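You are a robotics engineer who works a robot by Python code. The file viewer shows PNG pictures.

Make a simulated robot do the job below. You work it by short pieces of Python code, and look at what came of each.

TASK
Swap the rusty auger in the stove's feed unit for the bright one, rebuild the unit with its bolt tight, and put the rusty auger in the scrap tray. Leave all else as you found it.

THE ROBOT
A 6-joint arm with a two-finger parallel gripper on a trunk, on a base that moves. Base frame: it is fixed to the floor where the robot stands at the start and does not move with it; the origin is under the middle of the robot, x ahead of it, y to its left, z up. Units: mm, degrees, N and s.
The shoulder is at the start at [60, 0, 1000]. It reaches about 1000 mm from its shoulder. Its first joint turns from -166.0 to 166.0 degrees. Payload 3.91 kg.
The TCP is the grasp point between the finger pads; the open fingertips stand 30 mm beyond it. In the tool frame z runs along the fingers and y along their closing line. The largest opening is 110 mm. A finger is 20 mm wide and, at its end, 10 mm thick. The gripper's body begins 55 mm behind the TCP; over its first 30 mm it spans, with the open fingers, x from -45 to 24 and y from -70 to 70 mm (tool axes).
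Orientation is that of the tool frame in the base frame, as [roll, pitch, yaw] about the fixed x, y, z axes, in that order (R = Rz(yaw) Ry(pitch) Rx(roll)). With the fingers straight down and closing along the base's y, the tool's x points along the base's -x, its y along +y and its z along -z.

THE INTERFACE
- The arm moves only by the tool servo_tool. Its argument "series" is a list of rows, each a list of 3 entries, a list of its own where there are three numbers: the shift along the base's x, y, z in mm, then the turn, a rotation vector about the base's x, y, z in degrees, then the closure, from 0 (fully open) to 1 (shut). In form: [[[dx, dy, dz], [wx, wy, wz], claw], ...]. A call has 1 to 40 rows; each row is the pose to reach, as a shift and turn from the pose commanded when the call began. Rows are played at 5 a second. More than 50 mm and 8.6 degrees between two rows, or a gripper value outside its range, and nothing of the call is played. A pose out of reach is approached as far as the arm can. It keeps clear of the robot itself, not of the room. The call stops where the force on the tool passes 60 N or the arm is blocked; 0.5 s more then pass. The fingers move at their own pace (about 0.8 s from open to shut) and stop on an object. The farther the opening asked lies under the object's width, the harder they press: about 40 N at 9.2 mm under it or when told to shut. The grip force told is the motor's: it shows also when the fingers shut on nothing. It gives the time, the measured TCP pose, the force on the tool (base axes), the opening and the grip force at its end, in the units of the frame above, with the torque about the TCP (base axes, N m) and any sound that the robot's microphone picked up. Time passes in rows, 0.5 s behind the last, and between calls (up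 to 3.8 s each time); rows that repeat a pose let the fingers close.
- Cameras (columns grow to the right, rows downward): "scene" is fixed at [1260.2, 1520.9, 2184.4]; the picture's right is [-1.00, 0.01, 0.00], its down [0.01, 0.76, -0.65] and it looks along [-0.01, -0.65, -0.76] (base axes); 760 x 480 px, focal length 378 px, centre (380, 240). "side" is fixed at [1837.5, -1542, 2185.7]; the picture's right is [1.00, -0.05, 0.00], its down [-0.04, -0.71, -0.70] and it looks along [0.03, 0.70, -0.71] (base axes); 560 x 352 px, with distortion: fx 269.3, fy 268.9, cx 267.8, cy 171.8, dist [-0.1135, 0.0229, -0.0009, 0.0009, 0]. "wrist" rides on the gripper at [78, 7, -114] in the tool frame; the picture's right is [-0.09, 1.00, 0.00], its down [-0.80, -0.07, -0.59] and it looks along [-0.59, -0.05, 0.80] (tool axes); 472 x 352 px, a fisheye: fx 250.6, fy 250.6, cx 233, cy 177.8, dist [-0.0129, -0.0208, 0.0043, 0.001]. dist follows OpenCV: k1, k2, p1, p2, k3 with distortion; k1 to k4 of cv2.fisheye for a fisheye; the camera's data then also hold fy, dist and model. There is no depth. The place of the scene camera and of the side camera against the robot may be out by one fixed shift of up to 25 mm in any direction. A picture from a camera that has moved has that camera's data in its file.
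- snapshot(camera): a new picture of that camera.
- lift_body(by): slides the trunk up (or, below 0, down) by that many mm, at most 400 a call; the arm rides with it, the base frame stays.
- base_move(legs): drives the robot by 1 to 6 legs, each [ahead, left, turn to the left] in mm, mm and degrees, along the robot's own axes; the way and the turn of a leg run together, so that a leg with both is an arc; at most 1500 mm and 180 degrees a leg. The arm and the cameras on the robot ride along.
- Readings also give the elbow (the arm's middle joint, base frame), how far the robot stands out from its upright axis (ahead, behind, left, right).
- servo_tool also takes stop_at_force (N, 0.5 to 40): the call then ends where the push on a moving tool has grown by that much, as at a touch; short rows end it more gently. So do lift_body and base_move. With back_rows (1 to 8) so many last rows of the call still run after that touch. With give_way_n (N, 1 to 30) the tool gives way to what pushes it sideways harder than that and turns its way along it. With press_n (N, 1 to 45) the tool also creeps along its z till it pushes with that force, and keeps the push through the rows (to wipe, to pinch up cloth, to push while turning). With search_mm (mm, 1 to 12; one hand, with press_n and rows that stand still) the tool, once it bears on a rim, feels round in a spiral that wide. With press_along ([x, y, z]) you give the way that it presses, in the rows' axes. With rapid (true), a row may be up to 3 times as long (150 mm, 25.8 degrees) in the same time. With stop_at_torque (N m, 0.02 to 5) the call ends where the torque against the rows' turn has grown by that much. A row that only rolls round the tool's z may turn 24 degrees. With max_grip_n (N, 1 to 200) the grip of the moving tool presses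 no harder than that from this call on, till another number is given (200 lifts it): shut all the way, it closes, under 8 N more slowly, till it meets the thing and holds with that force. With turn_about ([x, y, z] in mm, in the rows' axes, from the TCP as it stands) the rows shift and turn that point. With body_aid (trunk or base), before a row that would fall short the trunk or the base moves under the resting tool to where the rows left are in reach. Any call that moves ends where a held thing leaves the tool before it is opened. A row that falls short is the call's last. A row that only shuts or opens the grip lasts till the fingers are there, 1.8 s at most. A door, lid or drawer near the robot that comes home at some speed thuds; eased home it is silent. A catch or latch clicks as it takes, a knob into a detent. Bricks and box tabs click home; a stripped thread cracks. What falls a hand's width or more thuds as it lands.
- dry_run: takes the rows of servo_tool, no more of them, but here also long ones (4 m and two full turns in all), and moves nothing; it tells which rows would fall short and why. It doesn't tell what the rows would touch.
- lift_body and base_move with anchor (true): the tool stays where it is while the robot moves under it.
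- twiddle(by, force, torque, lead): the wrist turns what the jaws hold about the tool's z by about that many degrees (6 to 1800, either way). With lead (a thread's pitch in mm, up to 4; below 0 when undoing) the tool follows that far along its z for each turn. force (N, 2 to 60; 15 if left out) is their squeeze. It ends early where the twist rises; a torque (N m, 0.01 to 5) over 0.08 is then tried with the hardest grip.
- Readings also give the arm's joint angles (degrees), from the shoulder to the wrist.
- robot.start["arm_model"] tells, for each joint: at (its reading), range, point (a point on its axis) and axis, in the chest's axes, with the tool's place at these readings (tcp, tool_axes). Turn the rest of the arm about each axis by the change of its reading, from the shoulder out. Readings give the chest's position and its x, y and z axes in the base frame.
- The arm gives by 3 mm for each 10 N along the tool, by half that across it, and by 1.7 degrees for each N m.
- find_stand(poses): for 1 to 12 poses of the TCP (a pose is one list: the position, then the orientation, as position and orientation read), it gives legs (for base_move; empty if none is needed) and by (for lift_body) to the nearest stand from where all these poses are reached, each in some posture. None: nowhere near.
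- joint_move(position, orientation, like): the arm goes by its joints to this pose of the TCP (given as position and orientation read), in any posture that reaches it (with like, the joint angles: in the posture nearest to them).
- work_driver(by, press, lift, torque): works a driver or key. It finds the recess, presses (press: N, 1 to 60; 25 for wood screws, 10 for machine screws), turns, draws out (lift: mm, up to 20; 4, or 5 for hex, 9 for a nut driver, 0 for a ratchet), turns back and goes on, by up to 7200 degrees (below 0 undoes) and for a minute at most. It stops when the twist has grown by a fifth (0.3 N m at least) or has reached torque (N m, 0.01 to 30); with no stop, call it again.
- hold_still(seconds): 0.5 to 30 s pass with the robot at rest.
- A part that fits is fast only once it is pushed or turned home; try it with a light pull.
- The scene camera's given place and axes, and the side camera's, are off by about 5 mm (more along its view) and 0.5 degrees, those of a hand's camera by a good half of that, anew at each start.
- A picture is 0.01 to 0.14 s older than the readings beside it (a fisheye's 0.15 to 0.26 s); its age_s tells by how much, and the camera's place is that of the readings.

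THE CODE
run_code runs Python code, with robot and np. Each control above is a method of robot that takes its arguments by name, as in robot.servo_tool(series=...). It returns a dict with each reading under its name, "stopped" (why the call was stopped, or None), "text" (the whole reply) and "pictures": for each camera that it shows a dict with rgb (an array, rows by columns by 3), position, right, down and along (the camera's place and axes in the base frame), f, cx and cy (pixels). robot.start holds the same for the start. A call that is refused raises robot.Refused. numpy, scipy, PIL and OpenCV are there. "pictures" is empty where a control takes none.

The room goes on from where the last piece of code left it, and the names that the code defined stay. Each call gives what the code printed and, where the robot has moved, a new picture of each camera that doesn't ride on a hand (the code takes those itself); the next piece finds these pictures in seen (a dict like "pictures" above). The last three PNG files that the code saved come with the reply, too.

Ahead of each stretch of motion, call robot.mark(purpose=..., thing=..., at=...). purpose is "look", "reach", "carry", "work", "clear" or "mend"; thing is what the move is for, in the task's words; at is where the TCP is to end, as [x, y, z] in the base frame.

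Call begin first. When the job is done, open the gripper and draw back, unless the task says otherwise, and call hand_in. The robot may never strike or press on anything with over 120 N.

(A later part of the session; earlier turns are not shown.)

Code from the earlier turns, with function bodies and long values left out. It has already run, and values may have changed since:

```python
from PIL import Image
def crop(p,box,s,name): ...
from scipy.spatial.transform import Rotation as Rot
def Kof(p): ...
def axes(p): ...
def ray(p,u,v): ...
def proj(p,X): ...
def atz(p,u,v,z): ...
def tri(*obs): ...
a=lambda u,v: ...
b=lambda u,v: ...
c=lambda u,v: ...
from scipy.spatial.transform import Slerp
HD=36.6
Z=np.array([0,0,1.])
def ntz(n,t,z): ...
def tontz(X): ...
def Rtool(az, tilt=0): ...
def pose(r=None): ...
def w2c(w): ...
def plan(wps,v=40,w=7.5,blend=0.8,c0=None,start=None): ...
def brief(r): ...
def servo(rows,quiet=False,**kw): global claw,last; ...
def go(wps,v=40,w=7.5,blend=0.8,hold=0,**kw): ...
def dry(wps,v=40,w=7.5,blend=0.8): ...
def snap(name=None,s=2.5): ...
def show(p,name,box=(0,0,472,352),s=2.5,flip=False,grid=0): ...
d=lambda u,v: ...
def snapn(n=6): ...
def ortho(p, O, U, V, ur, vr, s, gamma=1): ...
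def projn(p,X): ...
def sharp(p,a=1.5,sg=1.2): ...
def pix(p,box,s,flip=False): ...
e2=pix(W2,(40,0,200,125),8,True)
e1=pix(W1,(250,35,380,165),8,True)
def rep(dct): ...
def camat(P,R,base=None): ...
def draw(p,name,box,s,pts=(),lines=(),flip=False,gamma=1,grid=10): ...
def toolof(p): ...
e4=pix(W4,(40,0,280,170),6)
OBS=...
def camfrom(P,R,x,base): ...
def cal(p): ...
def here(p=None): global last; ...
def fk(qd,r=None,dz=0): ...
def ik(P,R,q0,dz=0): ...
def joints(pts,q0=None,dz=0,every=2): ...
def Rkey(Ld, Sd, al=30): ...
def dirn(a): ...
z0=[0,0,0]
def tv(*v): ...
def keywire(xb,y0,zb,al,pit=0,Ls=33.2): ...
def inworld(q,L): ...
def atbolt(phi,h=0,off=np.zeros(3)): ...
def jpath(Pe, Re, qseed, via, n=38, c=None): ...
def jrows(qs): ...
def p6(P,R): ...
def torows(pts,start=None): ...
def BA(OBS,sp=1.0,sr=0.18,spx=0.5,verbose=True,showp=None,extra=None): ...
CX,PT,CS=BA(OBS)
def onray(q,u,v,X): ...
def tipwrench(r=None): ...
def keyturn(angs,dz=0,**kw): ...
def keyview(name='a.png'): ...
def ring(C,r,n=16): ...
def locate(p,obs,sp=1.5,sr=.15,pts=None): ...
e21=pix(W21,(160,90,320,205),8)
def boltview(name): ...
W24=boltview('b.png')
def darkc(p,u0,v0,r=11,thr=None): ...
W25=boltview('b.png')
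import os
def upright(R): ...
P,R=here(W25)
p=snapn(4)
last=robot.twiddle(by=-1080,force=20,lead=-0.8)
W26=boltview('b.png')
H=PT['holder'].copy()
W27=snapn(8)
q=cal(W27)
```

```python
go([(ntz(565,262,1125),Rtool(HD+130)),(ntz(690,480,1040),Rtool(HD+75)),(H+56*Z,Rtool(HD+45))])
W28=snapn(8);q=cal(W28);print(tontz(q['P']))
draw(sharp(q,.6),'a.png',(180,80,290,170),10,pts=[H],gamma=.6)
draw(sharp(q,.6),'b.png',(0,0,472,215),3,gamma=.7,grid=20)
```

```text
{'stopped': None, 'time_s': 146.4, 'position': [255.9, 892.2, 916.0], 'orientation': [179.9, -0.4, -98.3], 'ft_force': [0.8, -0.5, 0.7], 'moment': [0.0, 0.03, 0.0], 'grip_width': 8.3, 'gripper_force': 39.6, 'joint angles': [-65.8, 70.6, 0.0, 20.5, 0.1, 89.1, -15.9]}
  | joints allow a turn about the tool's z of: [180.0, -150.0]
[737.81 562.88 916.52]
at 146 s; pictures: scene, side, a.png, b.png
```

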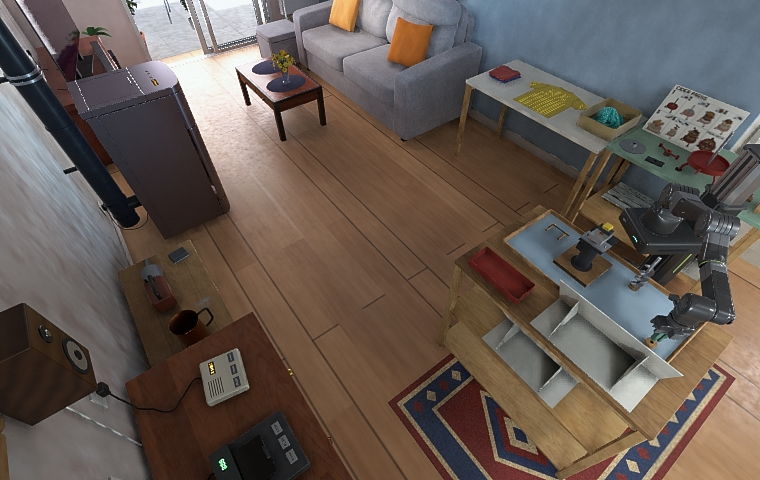

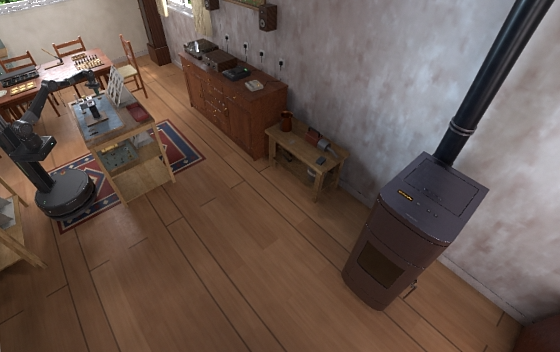

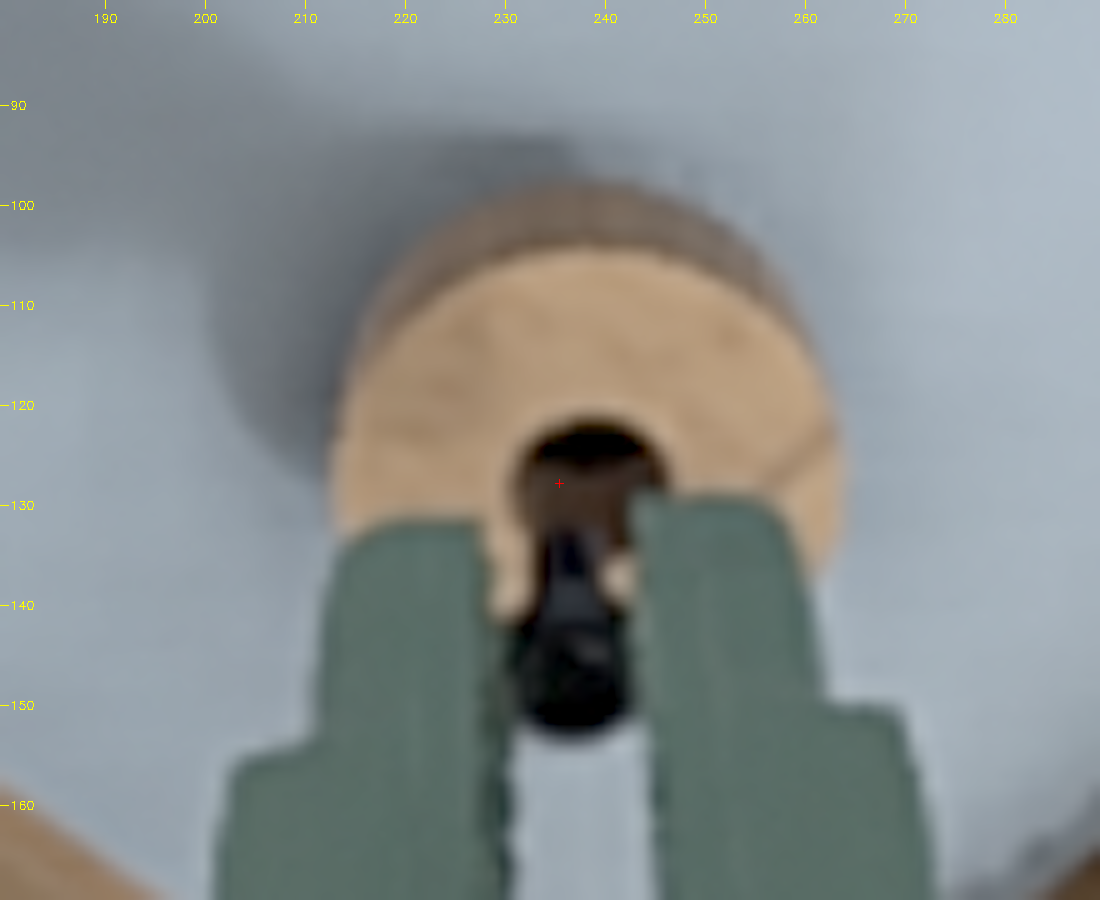

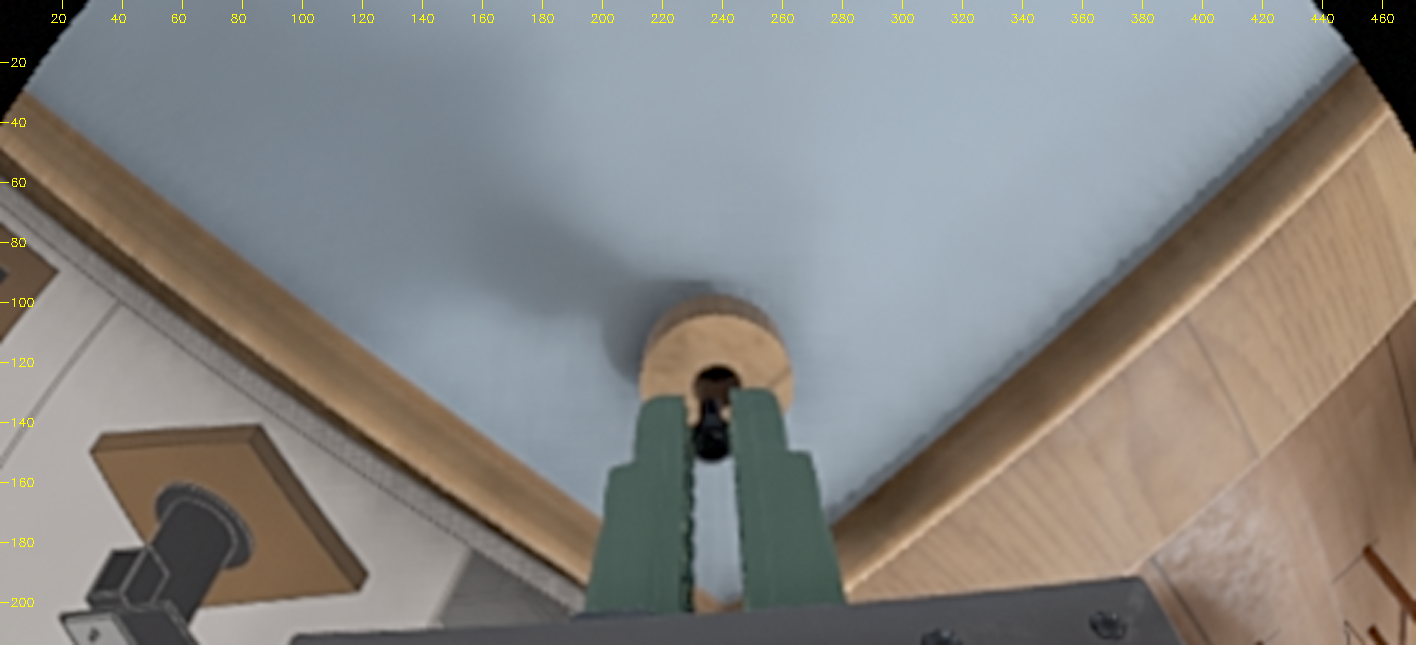

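```python
BP=ntz(690,512,887)
robot.mark(purpose='carry',thing='bolt',at=BP.tolist())
go([(BP+22*Z,Rtool(HD+45)),(BP+9*Z,)],v=30)
r=servo([[[0,0,float(z)],z0,1] for z in np.arange(-2,-18.1,-.8)],stop_at_force=2)
W29=boltview('a.png');BOLTPOSE=here(W29)
```

```text
{'stopped': None, 'time_s': 147.8, 'position': [248.7, 822.0, 898.6], 'orientation': [-179.9, 0.1, -98.5], 'ft_force': [-0.4, -0.1, 0.3], 'moment': [0.01, 0.01, -0.01], 'grip_width': 8.3, 'gripper_force': 40.1, 'joint angles': [-63.9, 60.3, 0.0, 45.1, 0.0, 74.4, -17.6]}
  | joints allow a turn about the tool's z of: [190.0, -150.0]
{'stopped': "stopped in row 14: the force on the tool changed by as much as was asked; the commanded pose now lies on the row's line, as far along as the tool got", 'time_s': 151.0, 'position': [249.3, 821.2, 888.5], 'orientation': [180.0, 0.1, -98.4], 'ft_force': [0.6, 0.2, 0.7], 'moment': [0.02, -0.01, 0.0], 'grip_width': 8.3, 'gripper_force': 40.6, 'joint angles': [-63.9, 60.9, 0.0, 45.5, 0.0, 73.4, -17.6]}
  | joints allow a turn about the tool's z of: [190.0, -150.0] | stopped in row 14: the force on the tool changed by as much as was asked; the commanded pose now lies on the row's line, as far along as the tool got
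[691.76 509.44 888.71] [179.99   0.01 -98.48]
at 151 s; pictures: scene, side, a.png
```

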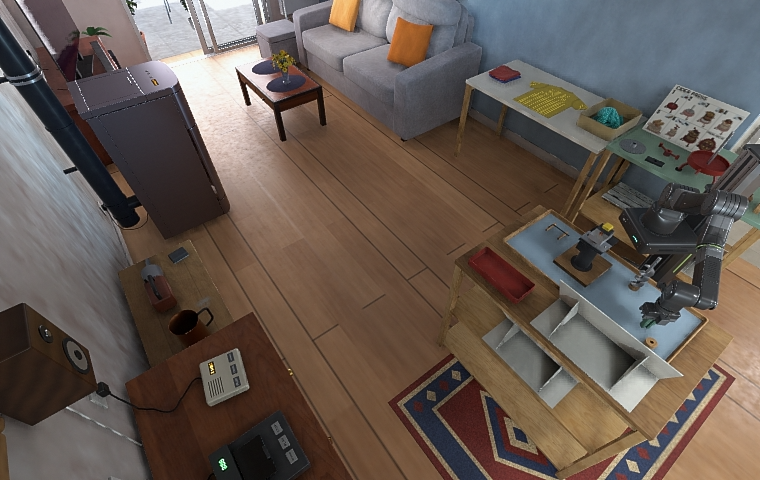

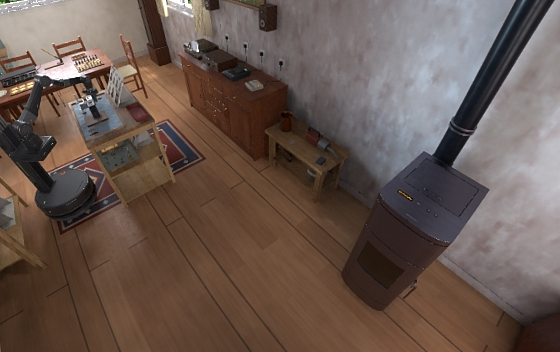

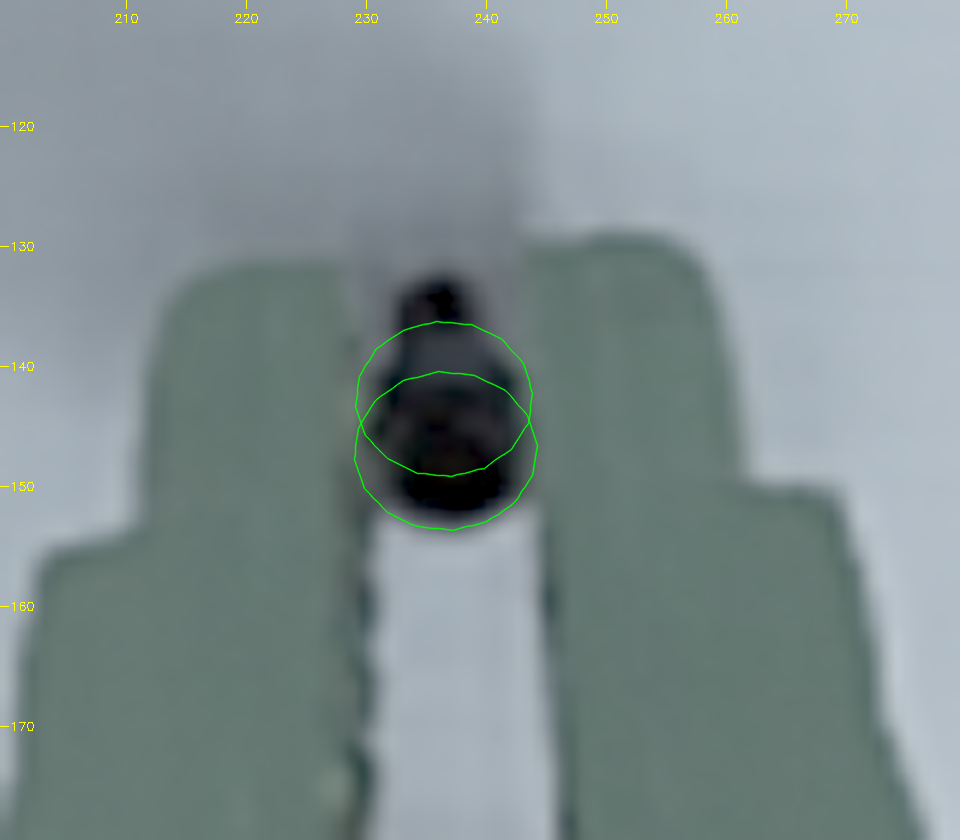

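```python
robot.mark(purpose='clear',thing='bolt',at=(BP+40*Z).tolist())
servo([[z0,z0,w2c(13)],[z0,z0,w2c(13)]])
W30=boltview('a.png');print(darkc(W29,236,144,9),darkc(W30,236,144,9))
```

```text
{'stopped': None, 'time_s': 151.9, 'position': [249.0, 821.2, 888.7], 'orientation': [180.0, 0.0, -98.5], 'ft_force': [0.4, -0.9, -0.5], 'mean force': [0.14, -0.06, 0.05], 'moment': [-0.01, 0.01, -0.01], 'grip_width': 13.2, 'gripper_force': 0.1, 'joint angles': [-63.9, 60.9, 0.0, 45.5, 0.0, 73.5, -17.6]}
  | mean force: [0.14, -0.06, 0.05] | joints allow a turn about the tool's z of: [190.0, -150.0]
[691.45 509.65 888.92] [179.96  -0.05 -98.48]
[236.56 144.13 177.98] [236.47 144.09 185.96]
at 152 s; pictures: scene, side, a.png
```

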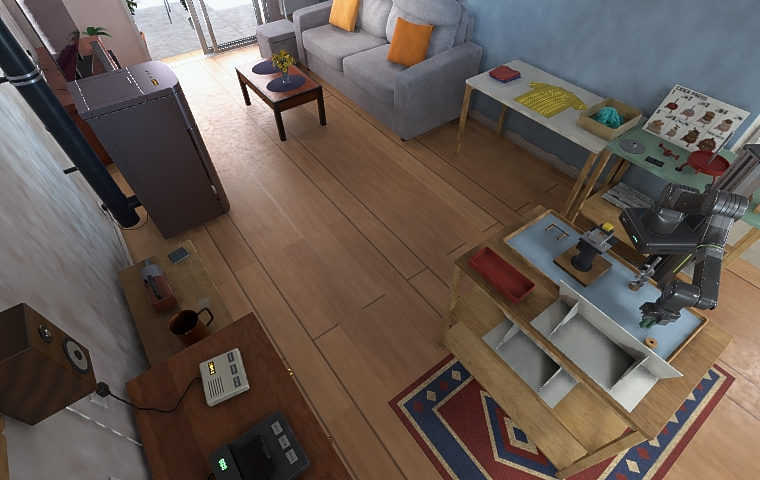

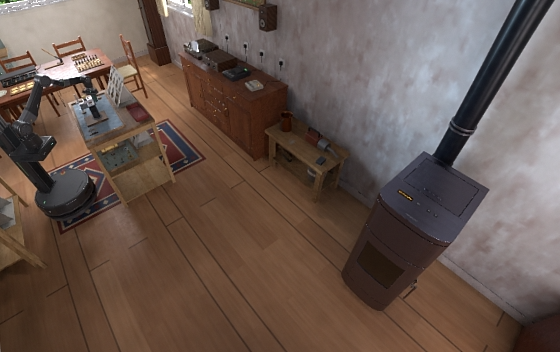

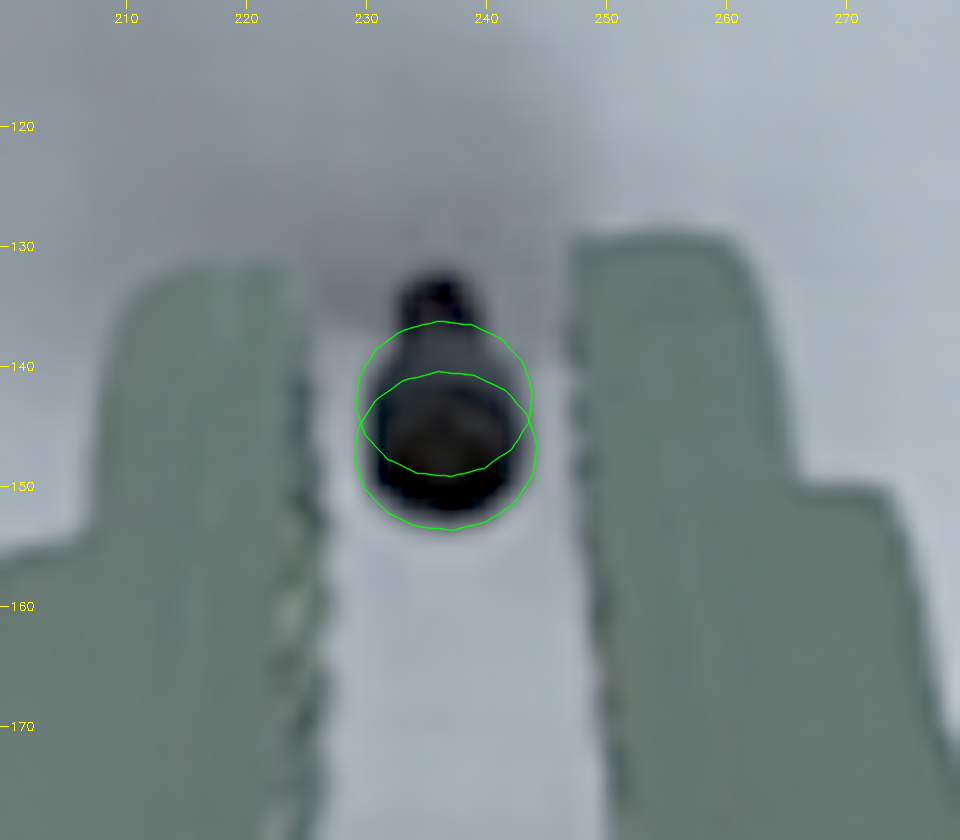

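```python
draw(sharp(cal(W26),.7),'a.png',(90,0,310,170),6,gamma=.8)
draw(sharp(cal(W27),.7),'b.png',(90,0,310,170),6,gamma=.8)
draw(sharp(cal(W26),.7),'c.png',(140,30,190,80),18,gamma=.7)
```

```text
at 152 s; pictures: a.png, b.png, c.png
```

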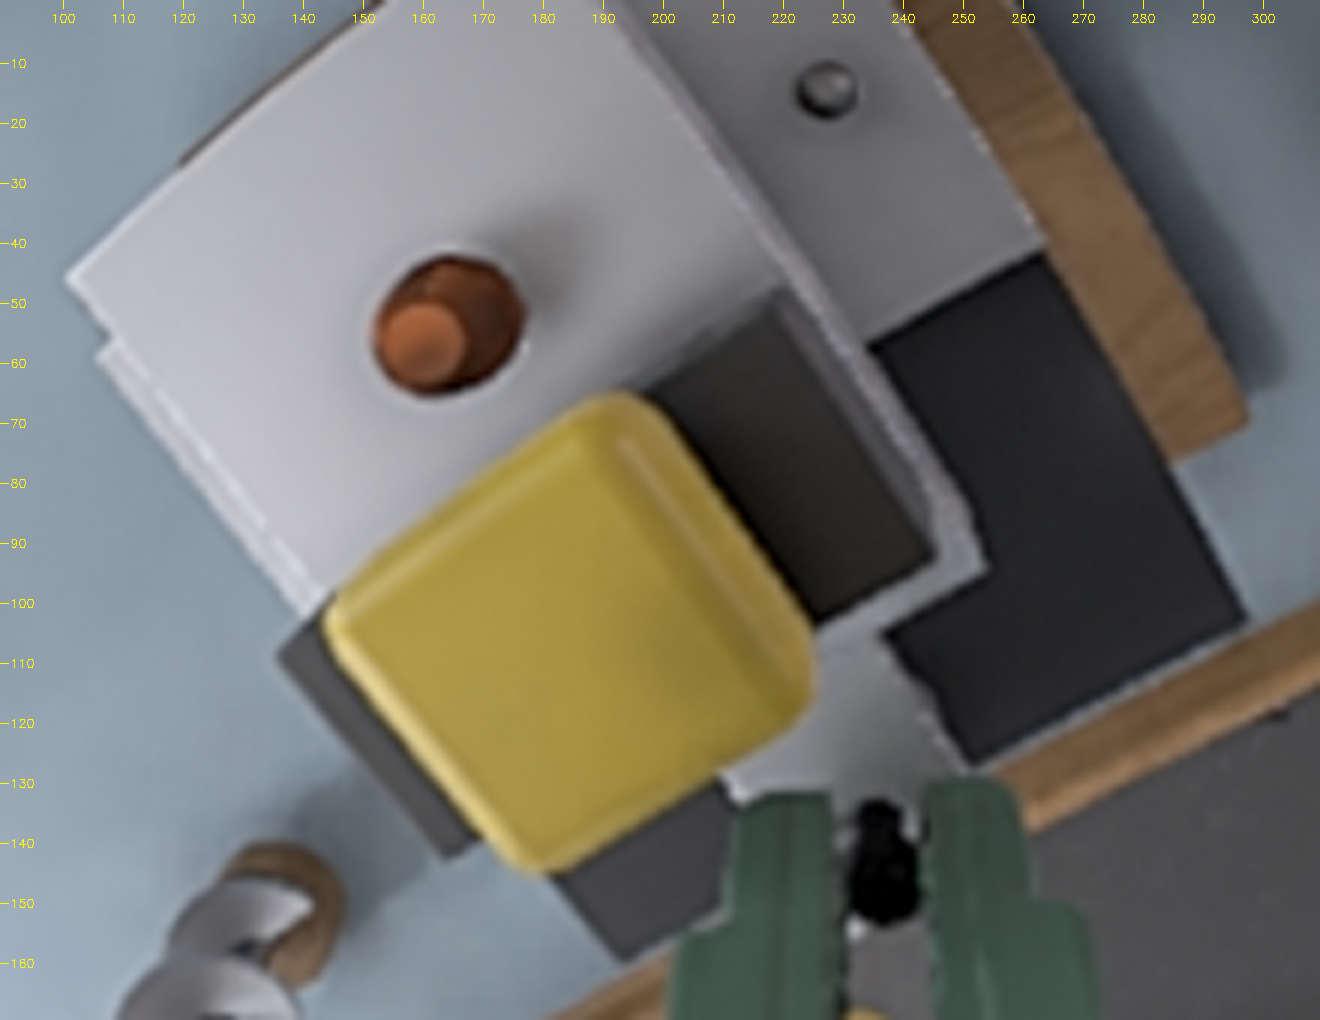

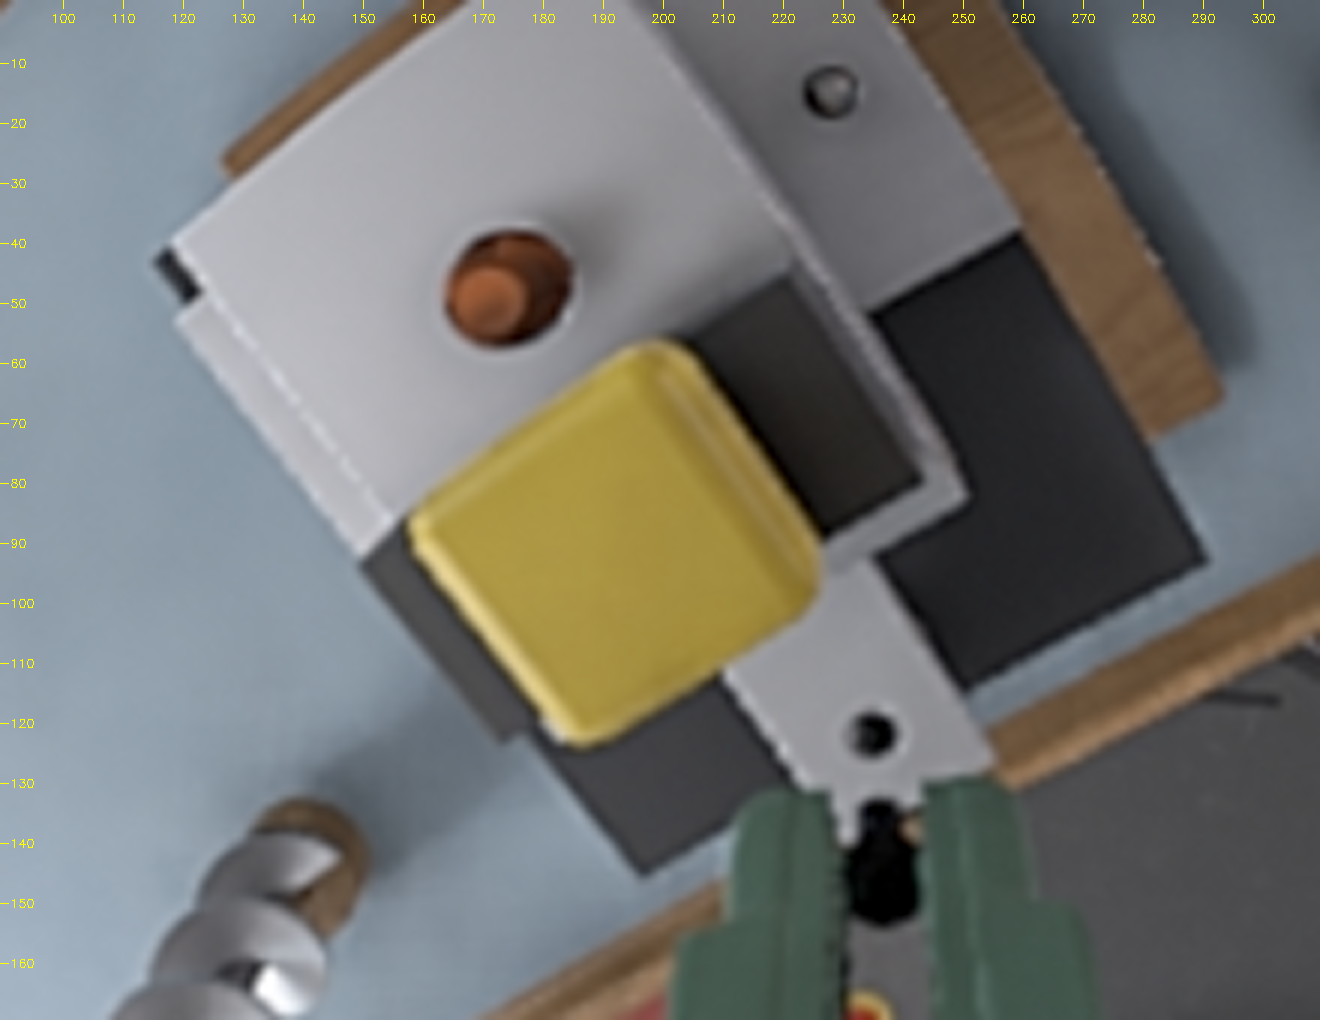

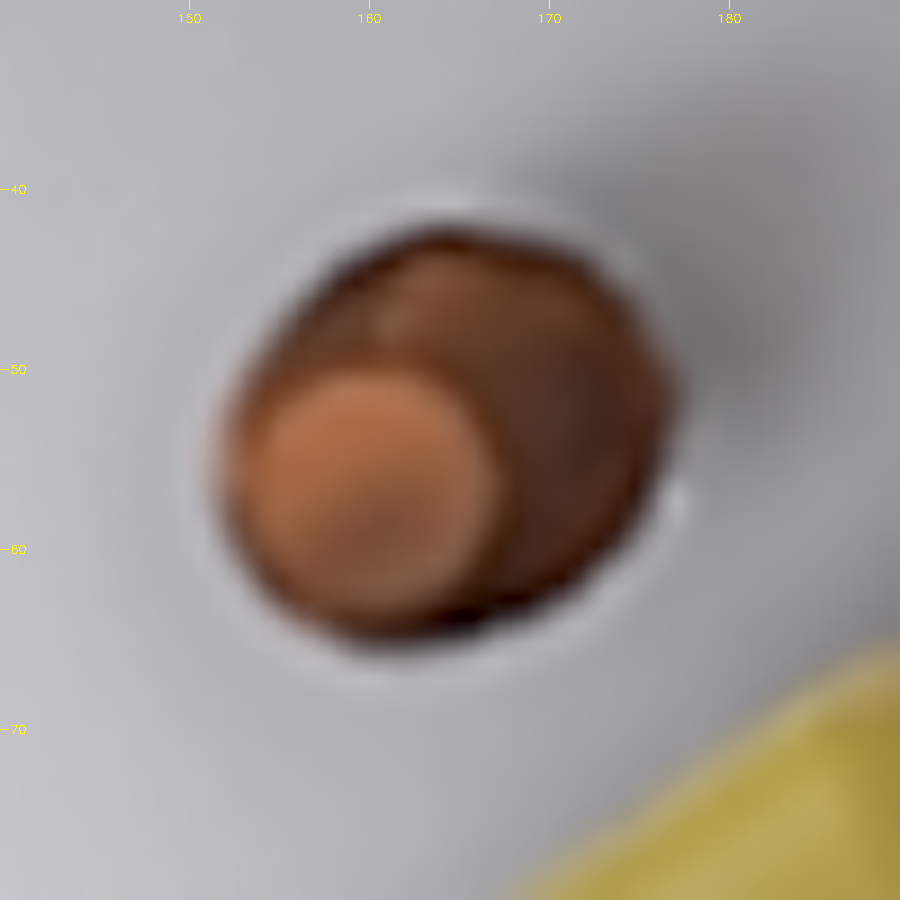

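```python
e26=pix(W26,(90,0,310,170),6);e27=pix(W27,(90,0,310,170),6);f26=pix(W26,(0,0,472,215),3);f27=pix(W27,(0,0,472,215),3)
for n,os_ in dict(gbBL=[e26(65,277),e27(171,245)],gbFR=[e26(988,571),e27(971,498)],statFR=[e26(937,556),e27(924,481)],statBR=[e26(777,297),e27(790,272)],statBL=[e26(275,656),e27(358,565)],statFL=[e26(446,862),e27(502,746)],
   plBL=[e26(97,358),e27(174,318)],flBL=[e27(152,262)],flFL=[e26(623,964),e27(643,881),e21(1106,62)],flFR=[e26(1249,620),e27(1211,561),e21(116,117)],tabR=[e27(999,763),e21(476,196)],tabL=[e21(753,185)],btop=[e21(624,333)],bolt=[e21(623,322)],
   baseFR=[e26(1251,422),e27(1226,399)],holder=[f26(59,398),f27(80,380),(W28,238.6,128)]).items(): OBS[n]+=os_
OBS['plFR']=[e26(1046,247),e27(1022,228),e1(818,556)]
OBS['pinR']=[e26(826,87),e27(831,90),e1(798,390)]
OBS['pinL']=[e2(489,464),e4(513,716)]
OBS['shaft']=[e26(421,342),e27(491,302)]
CX,PT,CS=BA(OBS,showp=['bolt','btop','gbFL','gbFR','gbBR','gbBL','plFL','plFR','plBL','plBR','pinR','pinL','shaft','holder','aug','flFL','flFR','flBL','flBR','baseFR','baseFL','baseBR','tabL','tabR'])
print(tontz(atz(CS[id(W27)],234.7,122.1,1038.5)),tontz(atz(CS[id(W26)],166.5,52.5,1058.7)),tontz(atz(CS[id(W26)],159.7,56.5,1072)))
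print(np.linalg.norm(atz(CS[id(W26)],152,56.5,1072)-atz(CS[id(W26)],167.5,56.5,1072)))
```

```text
cam [ 2.81 -2.84 -5.05  0.1   0.18  0.03] base [ 0.63  0.29 -0.06  1.03 -0.44  0.03] fing -0.8447550745903353 cost 85.96343608796994 232
[[-0.19 -1.9   1.63 -0.11 -0.07 -0.02]
 [-0.65 -0.4  -0.45 -0.1  -0.01 -0.09]
 [ 0.22  0.08 -0.98 -0.15  0.    0.11]
 [-0.15 -0.09  0.29  0.01  0.06 -0.03]
 [-0.03  0.91  0.09  0.02  0.01  0.01]
 [ 0.39 -0.06  0.17 -0.04 -0.01  0.08]
 [ 1.01 -0.57  0.08 -0.15 -0.06 -0.03]
 [ 0.1  -0.27 -0.11 -0.01 -0.    0.  ]
 [ 0.79  0.3   0.31  0.01 -0.02  0.04]
 [ 0.14 -0.81 -2.5  -0.25  0.09  0.03]
 [-2.71  0.17  0.93  0.32 -0.07  0.07]
 [ 0.22  0.48  0.44  0.06 -0.06  0.04]
 [ 0.84  0.48  0.06  0.07 -0.13 -0.13]
 [-0.77  0.35 -0.45 -0.01  0.05  0.02]
 [-0.15  0.91 -0.1  -0.03 -0.01 -0.12]]
bolt     [ 552.96  186.32 1041.96] [0.3, 0.4, 0.2, 0.3, 0.1]
tabL     [ 541.2   198.83 1039.7 ] [0.8, 0.6, 0.4, 0.8, 0.2]
tabR     [ 540.56  174.19 1039.33] [0.1, 0.2, 0.4, 0.7, 0.6, 0.1]
gbFL     [ 580.79  214.01 1059.27] [0.4, 0.3, 0.4, 0.6]
gbFR     [ 579.7   157.72 1059.72] [1.5, 0.7, 0.6, 0.3, 0.6]
gbBR     [ 656.54  156.87 1060.07] [0.1, 0.0, 0.1]
gbBL     [ 658.39  212.16 1059.28] [0.1, 0.4, 0.2, 0.2]
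plBL     [ 658.25  236.17 1015.81] [0.5, 0.6, 0.6, 0.4]
plFL     [ 600.56  237.86 1014.54] [0.1, 0.1]
plBR     [ 656.33  132.43 1015.78] [0.7, 0.4]
flFL     [ 541.17  238.26 1008.98] [0.3, 0.2, 0.2, 0.2, 0.3, 0.1]
flBL     [ 668.98  235.68 1009.48] [0.7, 0.5, 0.2]
flBR     [ 666.67  132.16 1009.71] [0.4, 0.3]
holder   [736.78 564.59 859.62] [0.3, 0.0, 0.0, 0.1, 0.1]
aug      [ 542.4   387.76 1048.37] [0.3, 0.5]
baseFL   [520.89 271.   861.32] [0.4, 0.8, 0.5]
baseBR   [703.04 100.38 865.19] [0.1, 0.2, 0.8, 1.1]
btop     [ 552.83  186.21 1044.88] [0.6, 0.4, 0.1, 0.3]
flFR     [ 539.12  134.6  1008.67] [0.5, 1.6, 0.6, 0.1, 0.1]
baseFR   [516.68 103.23 861.58] [2.1, 0.1, 0.4, 0.3]
plFR     [ 597.69  133.62 1015.66] [0.3, 0.2, 0.8]
pinR     [ 627.53  144.63 1023.31] [0.1, 0.1, 0.1]
pinL     [ 627.13  225.38 1025.12] [0.4, 0.2]
shaft    [ 627.92  184.03 1073.63] [0.1, 0.1]
[ 553.14  187.07 1038.5 ] [ 627.93  184.05 1058.7 ] [ 628.01  184.5  1072.  ]
8.157625684321749
at 152 s; pictures: none, as the robot has not moved
```

```python
UA=-1.3;SH=ntz(628,184.8,1073);Ru=Rtool(HD+UA)
MG=ntz(615,185.3,1069)
P,R=pose()
robot.mark(purpose='reach',thing="feed unit's motor",at=MG.tolist())
go([(P+25*Z,None,w2c(20),20),(ntz(690,470,1050),Rtool(HD+33),w2c(50)),(ntz(640,280,1148),Rtool(HD+8),w2c(76)),(MG+76*Z,Ru),(MG+24*Z,None,None,25)],v=45)
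W31=snapn(8);q=cal(W31);print(tontz(q['P']))
draw(sharp(q,.6),'a.png',(130,0,340,205),5,pts=[PT[n] for n in('tabL','tabR','gbFL','gbFR','flFL','flFR','statFL','statFR','plFL','plFR')],gamma=.7)
```

```text
{'stopped': None, 'time_s': 155.4, 'position': [383.8, 515.6, 1093.7], 'orientation': [-179.7, 0.2, -144.5], 'ft_force': [1.3, 1.2, -0.3], 'moment': [-0.01, 0.0, 0.01], 'grip_width': 75.2, 'gripper_force': 0.0, 'joint angles': [-36.3, 35.0, 0.0, 59.0, -0.3, 85.8, 0.9]}
  | joints allow a turn about the tool's z of: [170.0, -170.0]
[ 615.95  183.75 1093.14]
at 155 s; pictures: scene, side, a.png
```

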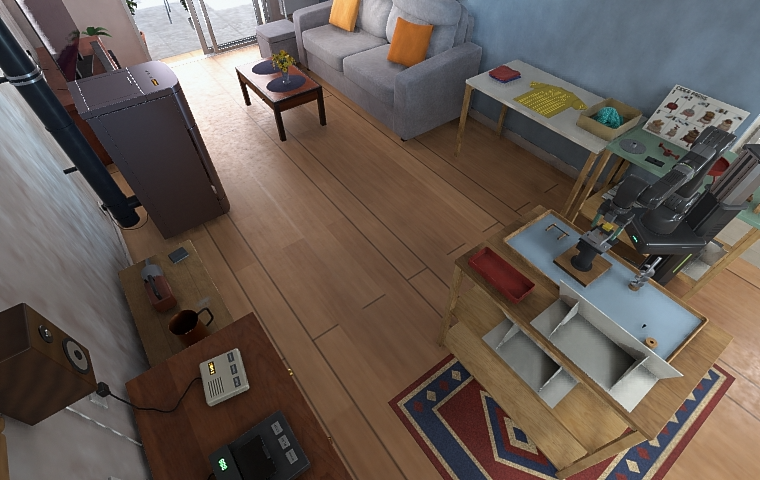

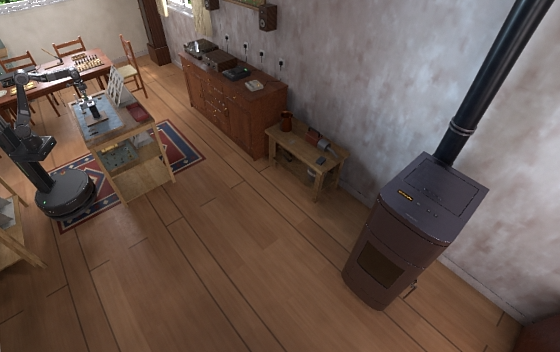

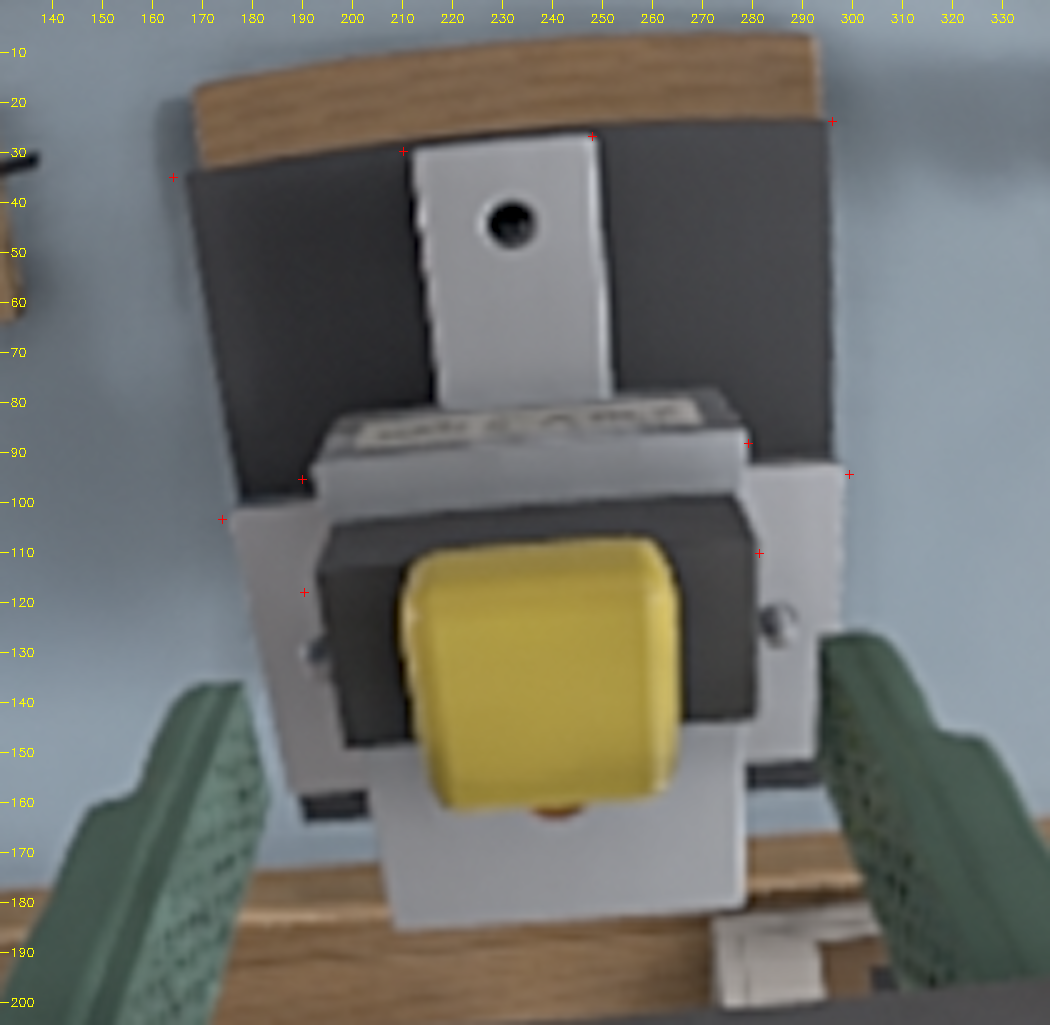

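```python
W31b=snapn(8);q=cal(W31b);print(tontz(q['P']),np.abs(W31b['f32']-W31['f32']).mean(),W31['age_s'],W31b['age_s'])
draw(sharp(q,.6),'a.png',(130,0,340,205),5,pts=[PT[n] for n in('tabL','tabR','gbFL','gbFR','flFL','flFR','statFL','statFR','plFL','plFR','gbBL','gbBR','baseFL','baseFR')],gamma=.7)
print(darkc(W31,232,44,9),darkc(W31b,232,44,9))
```

```text
[ 615.95  183.75 1093.14] 0.80077696 0.227 0.227
[231.87  44.35  67.58] [231.87  44.35  67.55]
at 155 s; pictures: a.png
```

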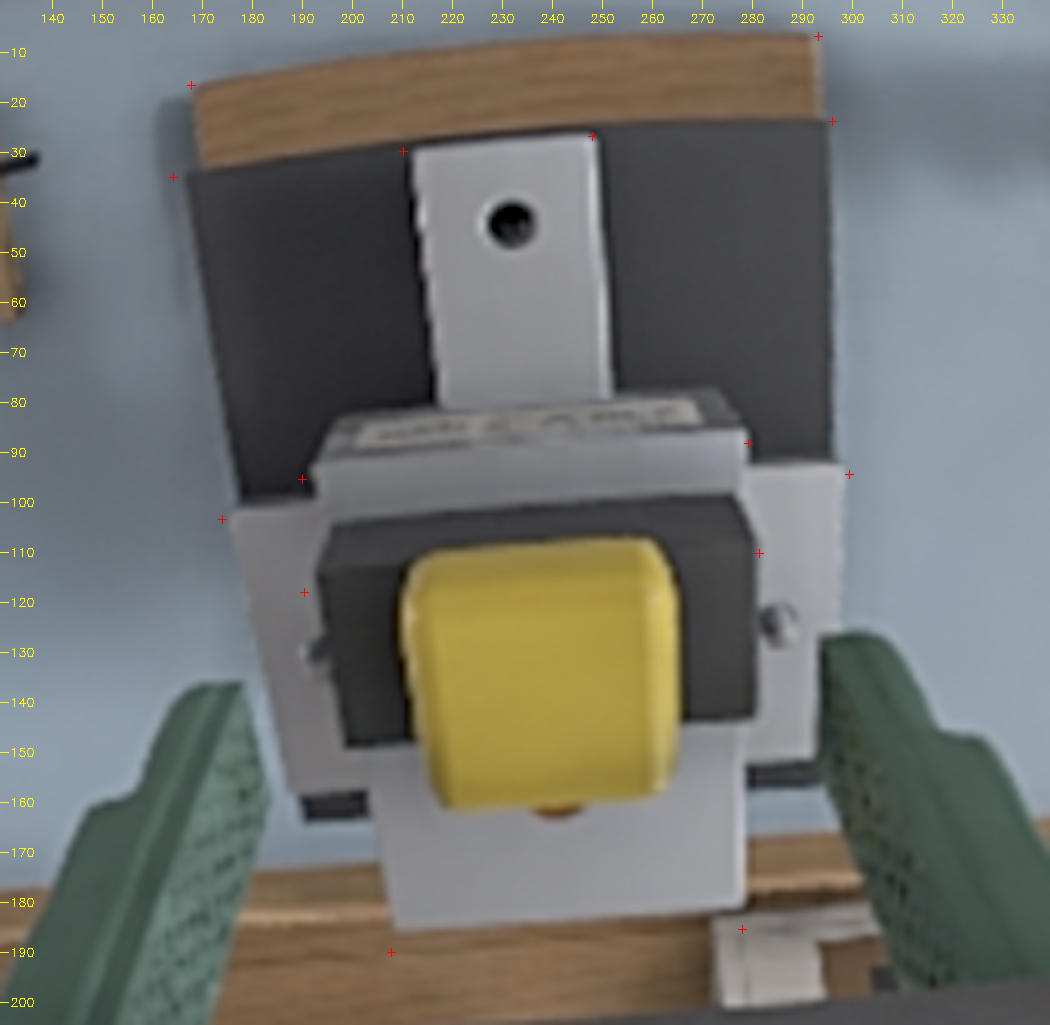

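```python
def go(wps,v=40,w=7.5,blend=0.8,ease=True,**kw):
    pts=plan(wps,v,w,blend)
    if ease and len(pts)>1:
        (p0,r0,c0),(p1,r1,c1)=pts[-2:];pts=pts[:-1]+[(p0+.88*(p1-p0),Slerp([0,1],Rot.concatenate([r0,r1]))(.88),c1),pts[-1]]
    rows=torows(pts);assert len(rows)<=40,len(rows)
    return servo(rows,**kw)
def F(r=None):
    r=r or last;f=np.array(r.get('mean force',r['ft_force']));print('  F ntz',tontz(f),'M ntz',tontz(np.array(r['moment'])),'P ntz',tontz(np.array(r['position'])));return f
P,R=pose()
go([(P+ntz(-1,1.6,-24.5),Ru,w2c(66))],v=20)
W32=snapn(6);q=cal(W32);print(tontz(q['P']))
draw(sharp(q,.6),'a.png',(130,0,340,205),5,pts=[PT[n] for n in('tabL','tabR','gbFL','gbFR','flFL','flFR','statFL','statFR','plFL','plFR','gbBL','gbBR','baseFL','baseFR')],gamma=.7)
servo([[z0,z0,1]]*4);F()
W33=snapn(8);q=cal(W33);print(tontz(q['P']))
draw(sharp(q,.6),'b.png',(130,0,340,205),5,gamma=.7)
```

```text
{'stopped': None, 'time_s': 156.4, 'position': [383.1, 516.9, 1067.2], 'orientation': [179.9, -0.2, -144.5], 'ft_force': [0.0, 0.9, -0.2], 'moment': [-0.01, 0.0, -0.01], 'grip_width': 66.2, 'gripper_force': 0.1, 'joint angles': [-36.4, 35.9, 0.0, 61.4, 0.0, 82.9, 1.0]}
  | joints allow a turn about the tool's z of: [170.0, -170.0]
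[ 613.92  185.42 1067.5 ]
{'stopped': None, 'time_s': 157.8, 'position': [381.9, 516.1, 1067.2], 'orientation': [179.8, -0.1, -144.9], 'ft_force': [-1.7, -0.1, -0.2], 'mean force': [-0.49, -0.1, -0.06], 'moment': [0.08, -0.12, -0.01], 'grip_width': 55.7, 'gripper_force': 40.2, 'joint angles': [-36.3, 35.9, 0.0, 61.4, 0.3, 82.8, 1.2]}
  | mean force: [-0.49, -0.1, -0.06] | joints allow a turn about the tool's z of: [170.0, -170.0]
  F ntz [-0.45  0.21 -0.06] M ntz [-0.01 -0.14 -0.01] P ntz [ 614.31  186.64 1067.2 ]
[ 615.18  186.84 1068.41]
at 158 s; pictures: scene, side, a.png, b.png
```

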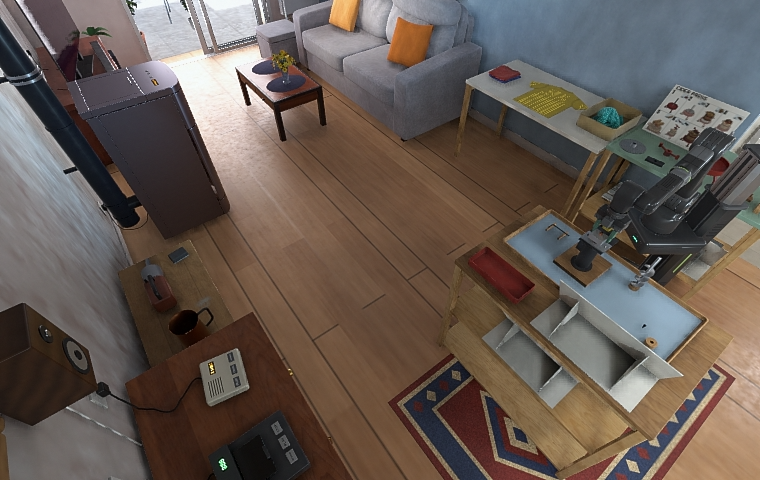

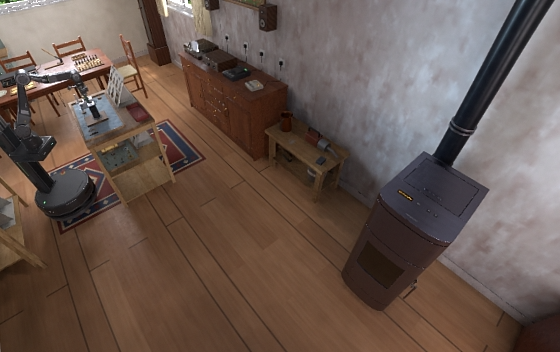

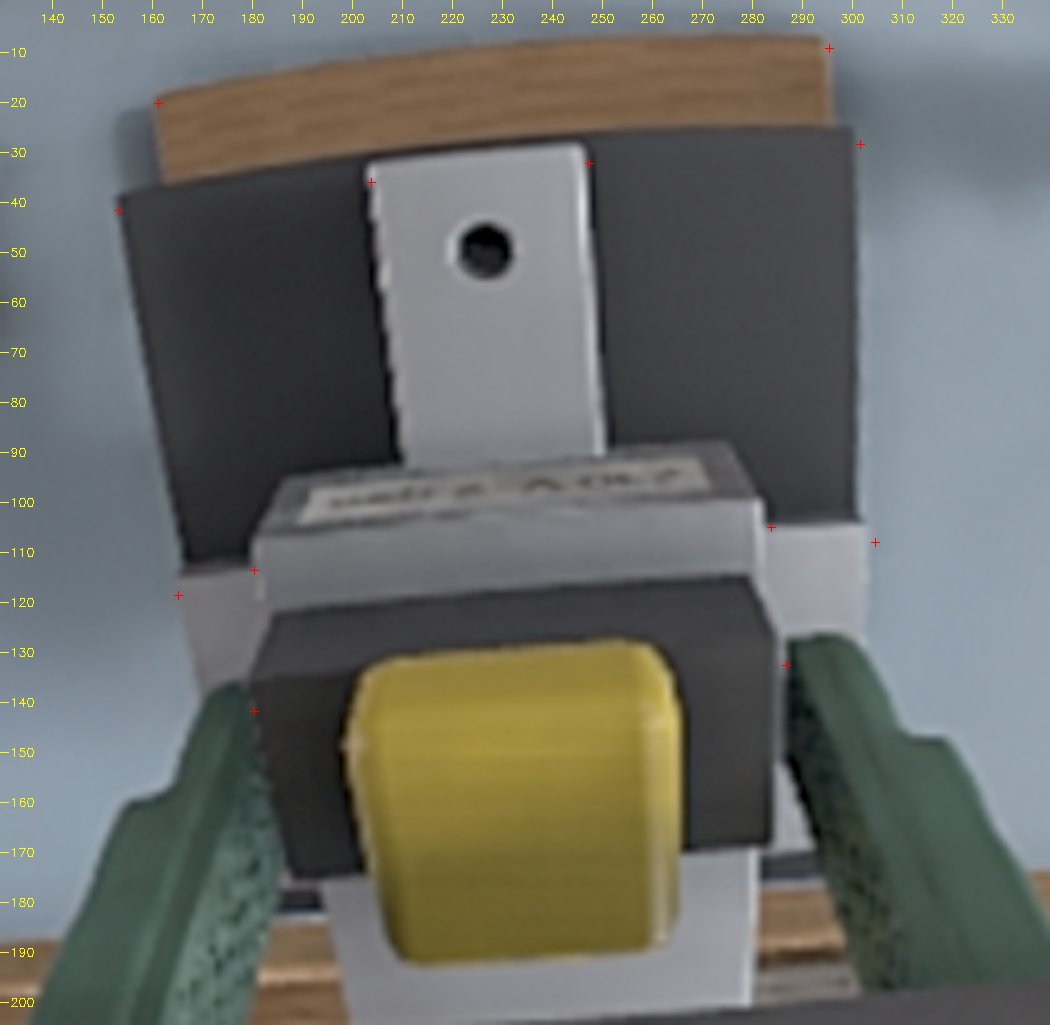

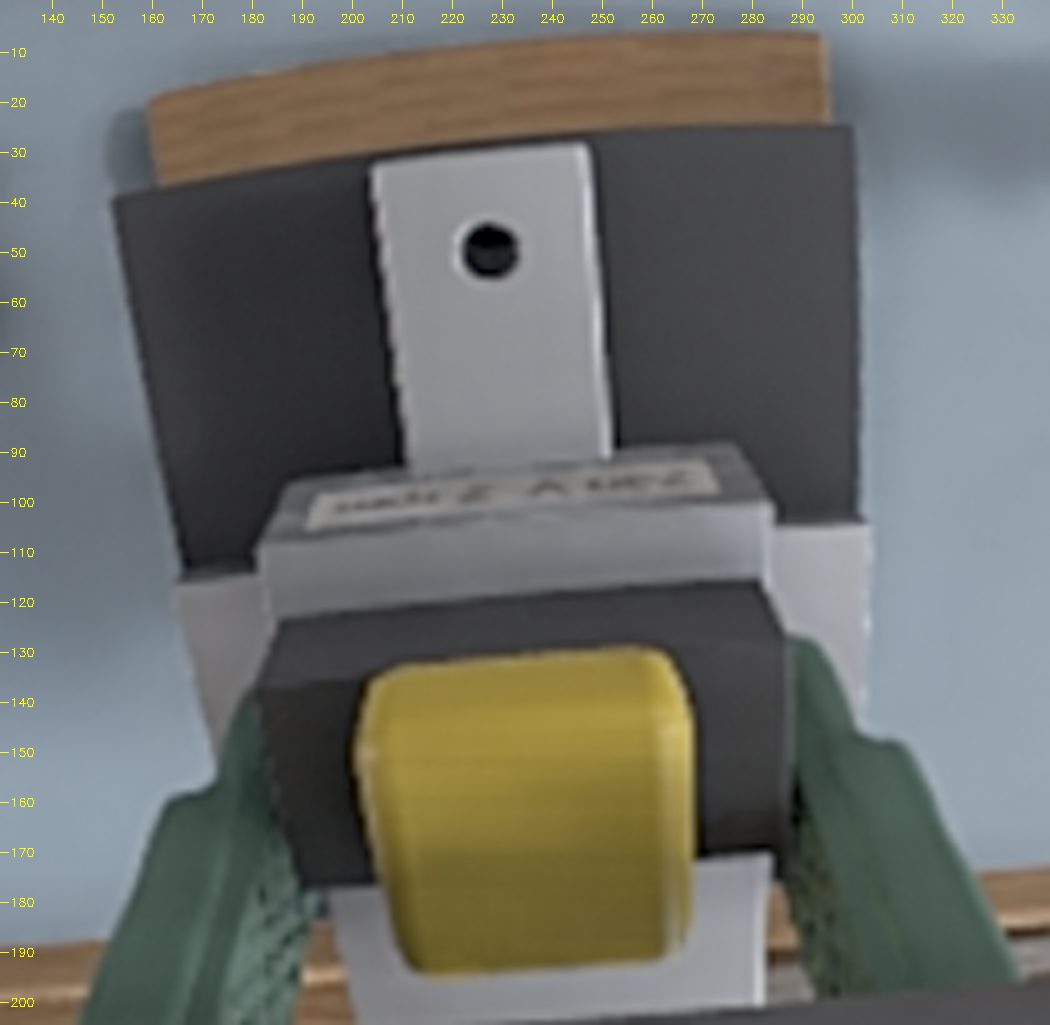

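```python
MOTPOSE=here(W33);print(tontz(MOTPOSE[0]))
MP=ntz(722,355,881)
robot.mark(purpose='carry',thing="feed unit's motor",at=MP.tolist())
servo([[[0,0,z],z0,1] for z in(2,5,10,16,24,32,40,47,51,52,52)],stop_at_force=20);F()
W34=snapn(8);q=cal(W34);print(tontz(q['P']))
draw(sharp(q,.6),'a.png',(130,0,340,205),5,gamma=.7)
sc=robot.snapshot(camera='scene')['pictures']['scene'];crop(sc,(560,190,660,290),9,'b.png')
```

```text
[ 614.74  186.74 1067.81]
{'stopped': None, 'time_s': 160.6, 'position': [382.2, 516.1, 1118.2], 'orientation': [179.8, -0.2, -144.9], 'ft_force': [-0.4, -0.5, -6.6], 'moment': [0.03, 0.0, -0.01], 'grip_width': 55.7, 'gripper_force': 40.2, 'joint angles': [-36.3, 34.5, 0.0, 55.4, 0.3, 90.3, 1.3]}
  | joints allow a turn about the tool's z of: [170.0, -170.0]
  F ntz [-0.62 -0.16 -6.6 ] M ntz [ 0.02 -0.02 -0.01] P ntz [ 614.55  186.46 1118.2 ]
[ 615.32  186.65 1119.09]
at 161 s; pictures: scene, side, a.png, b.png
```

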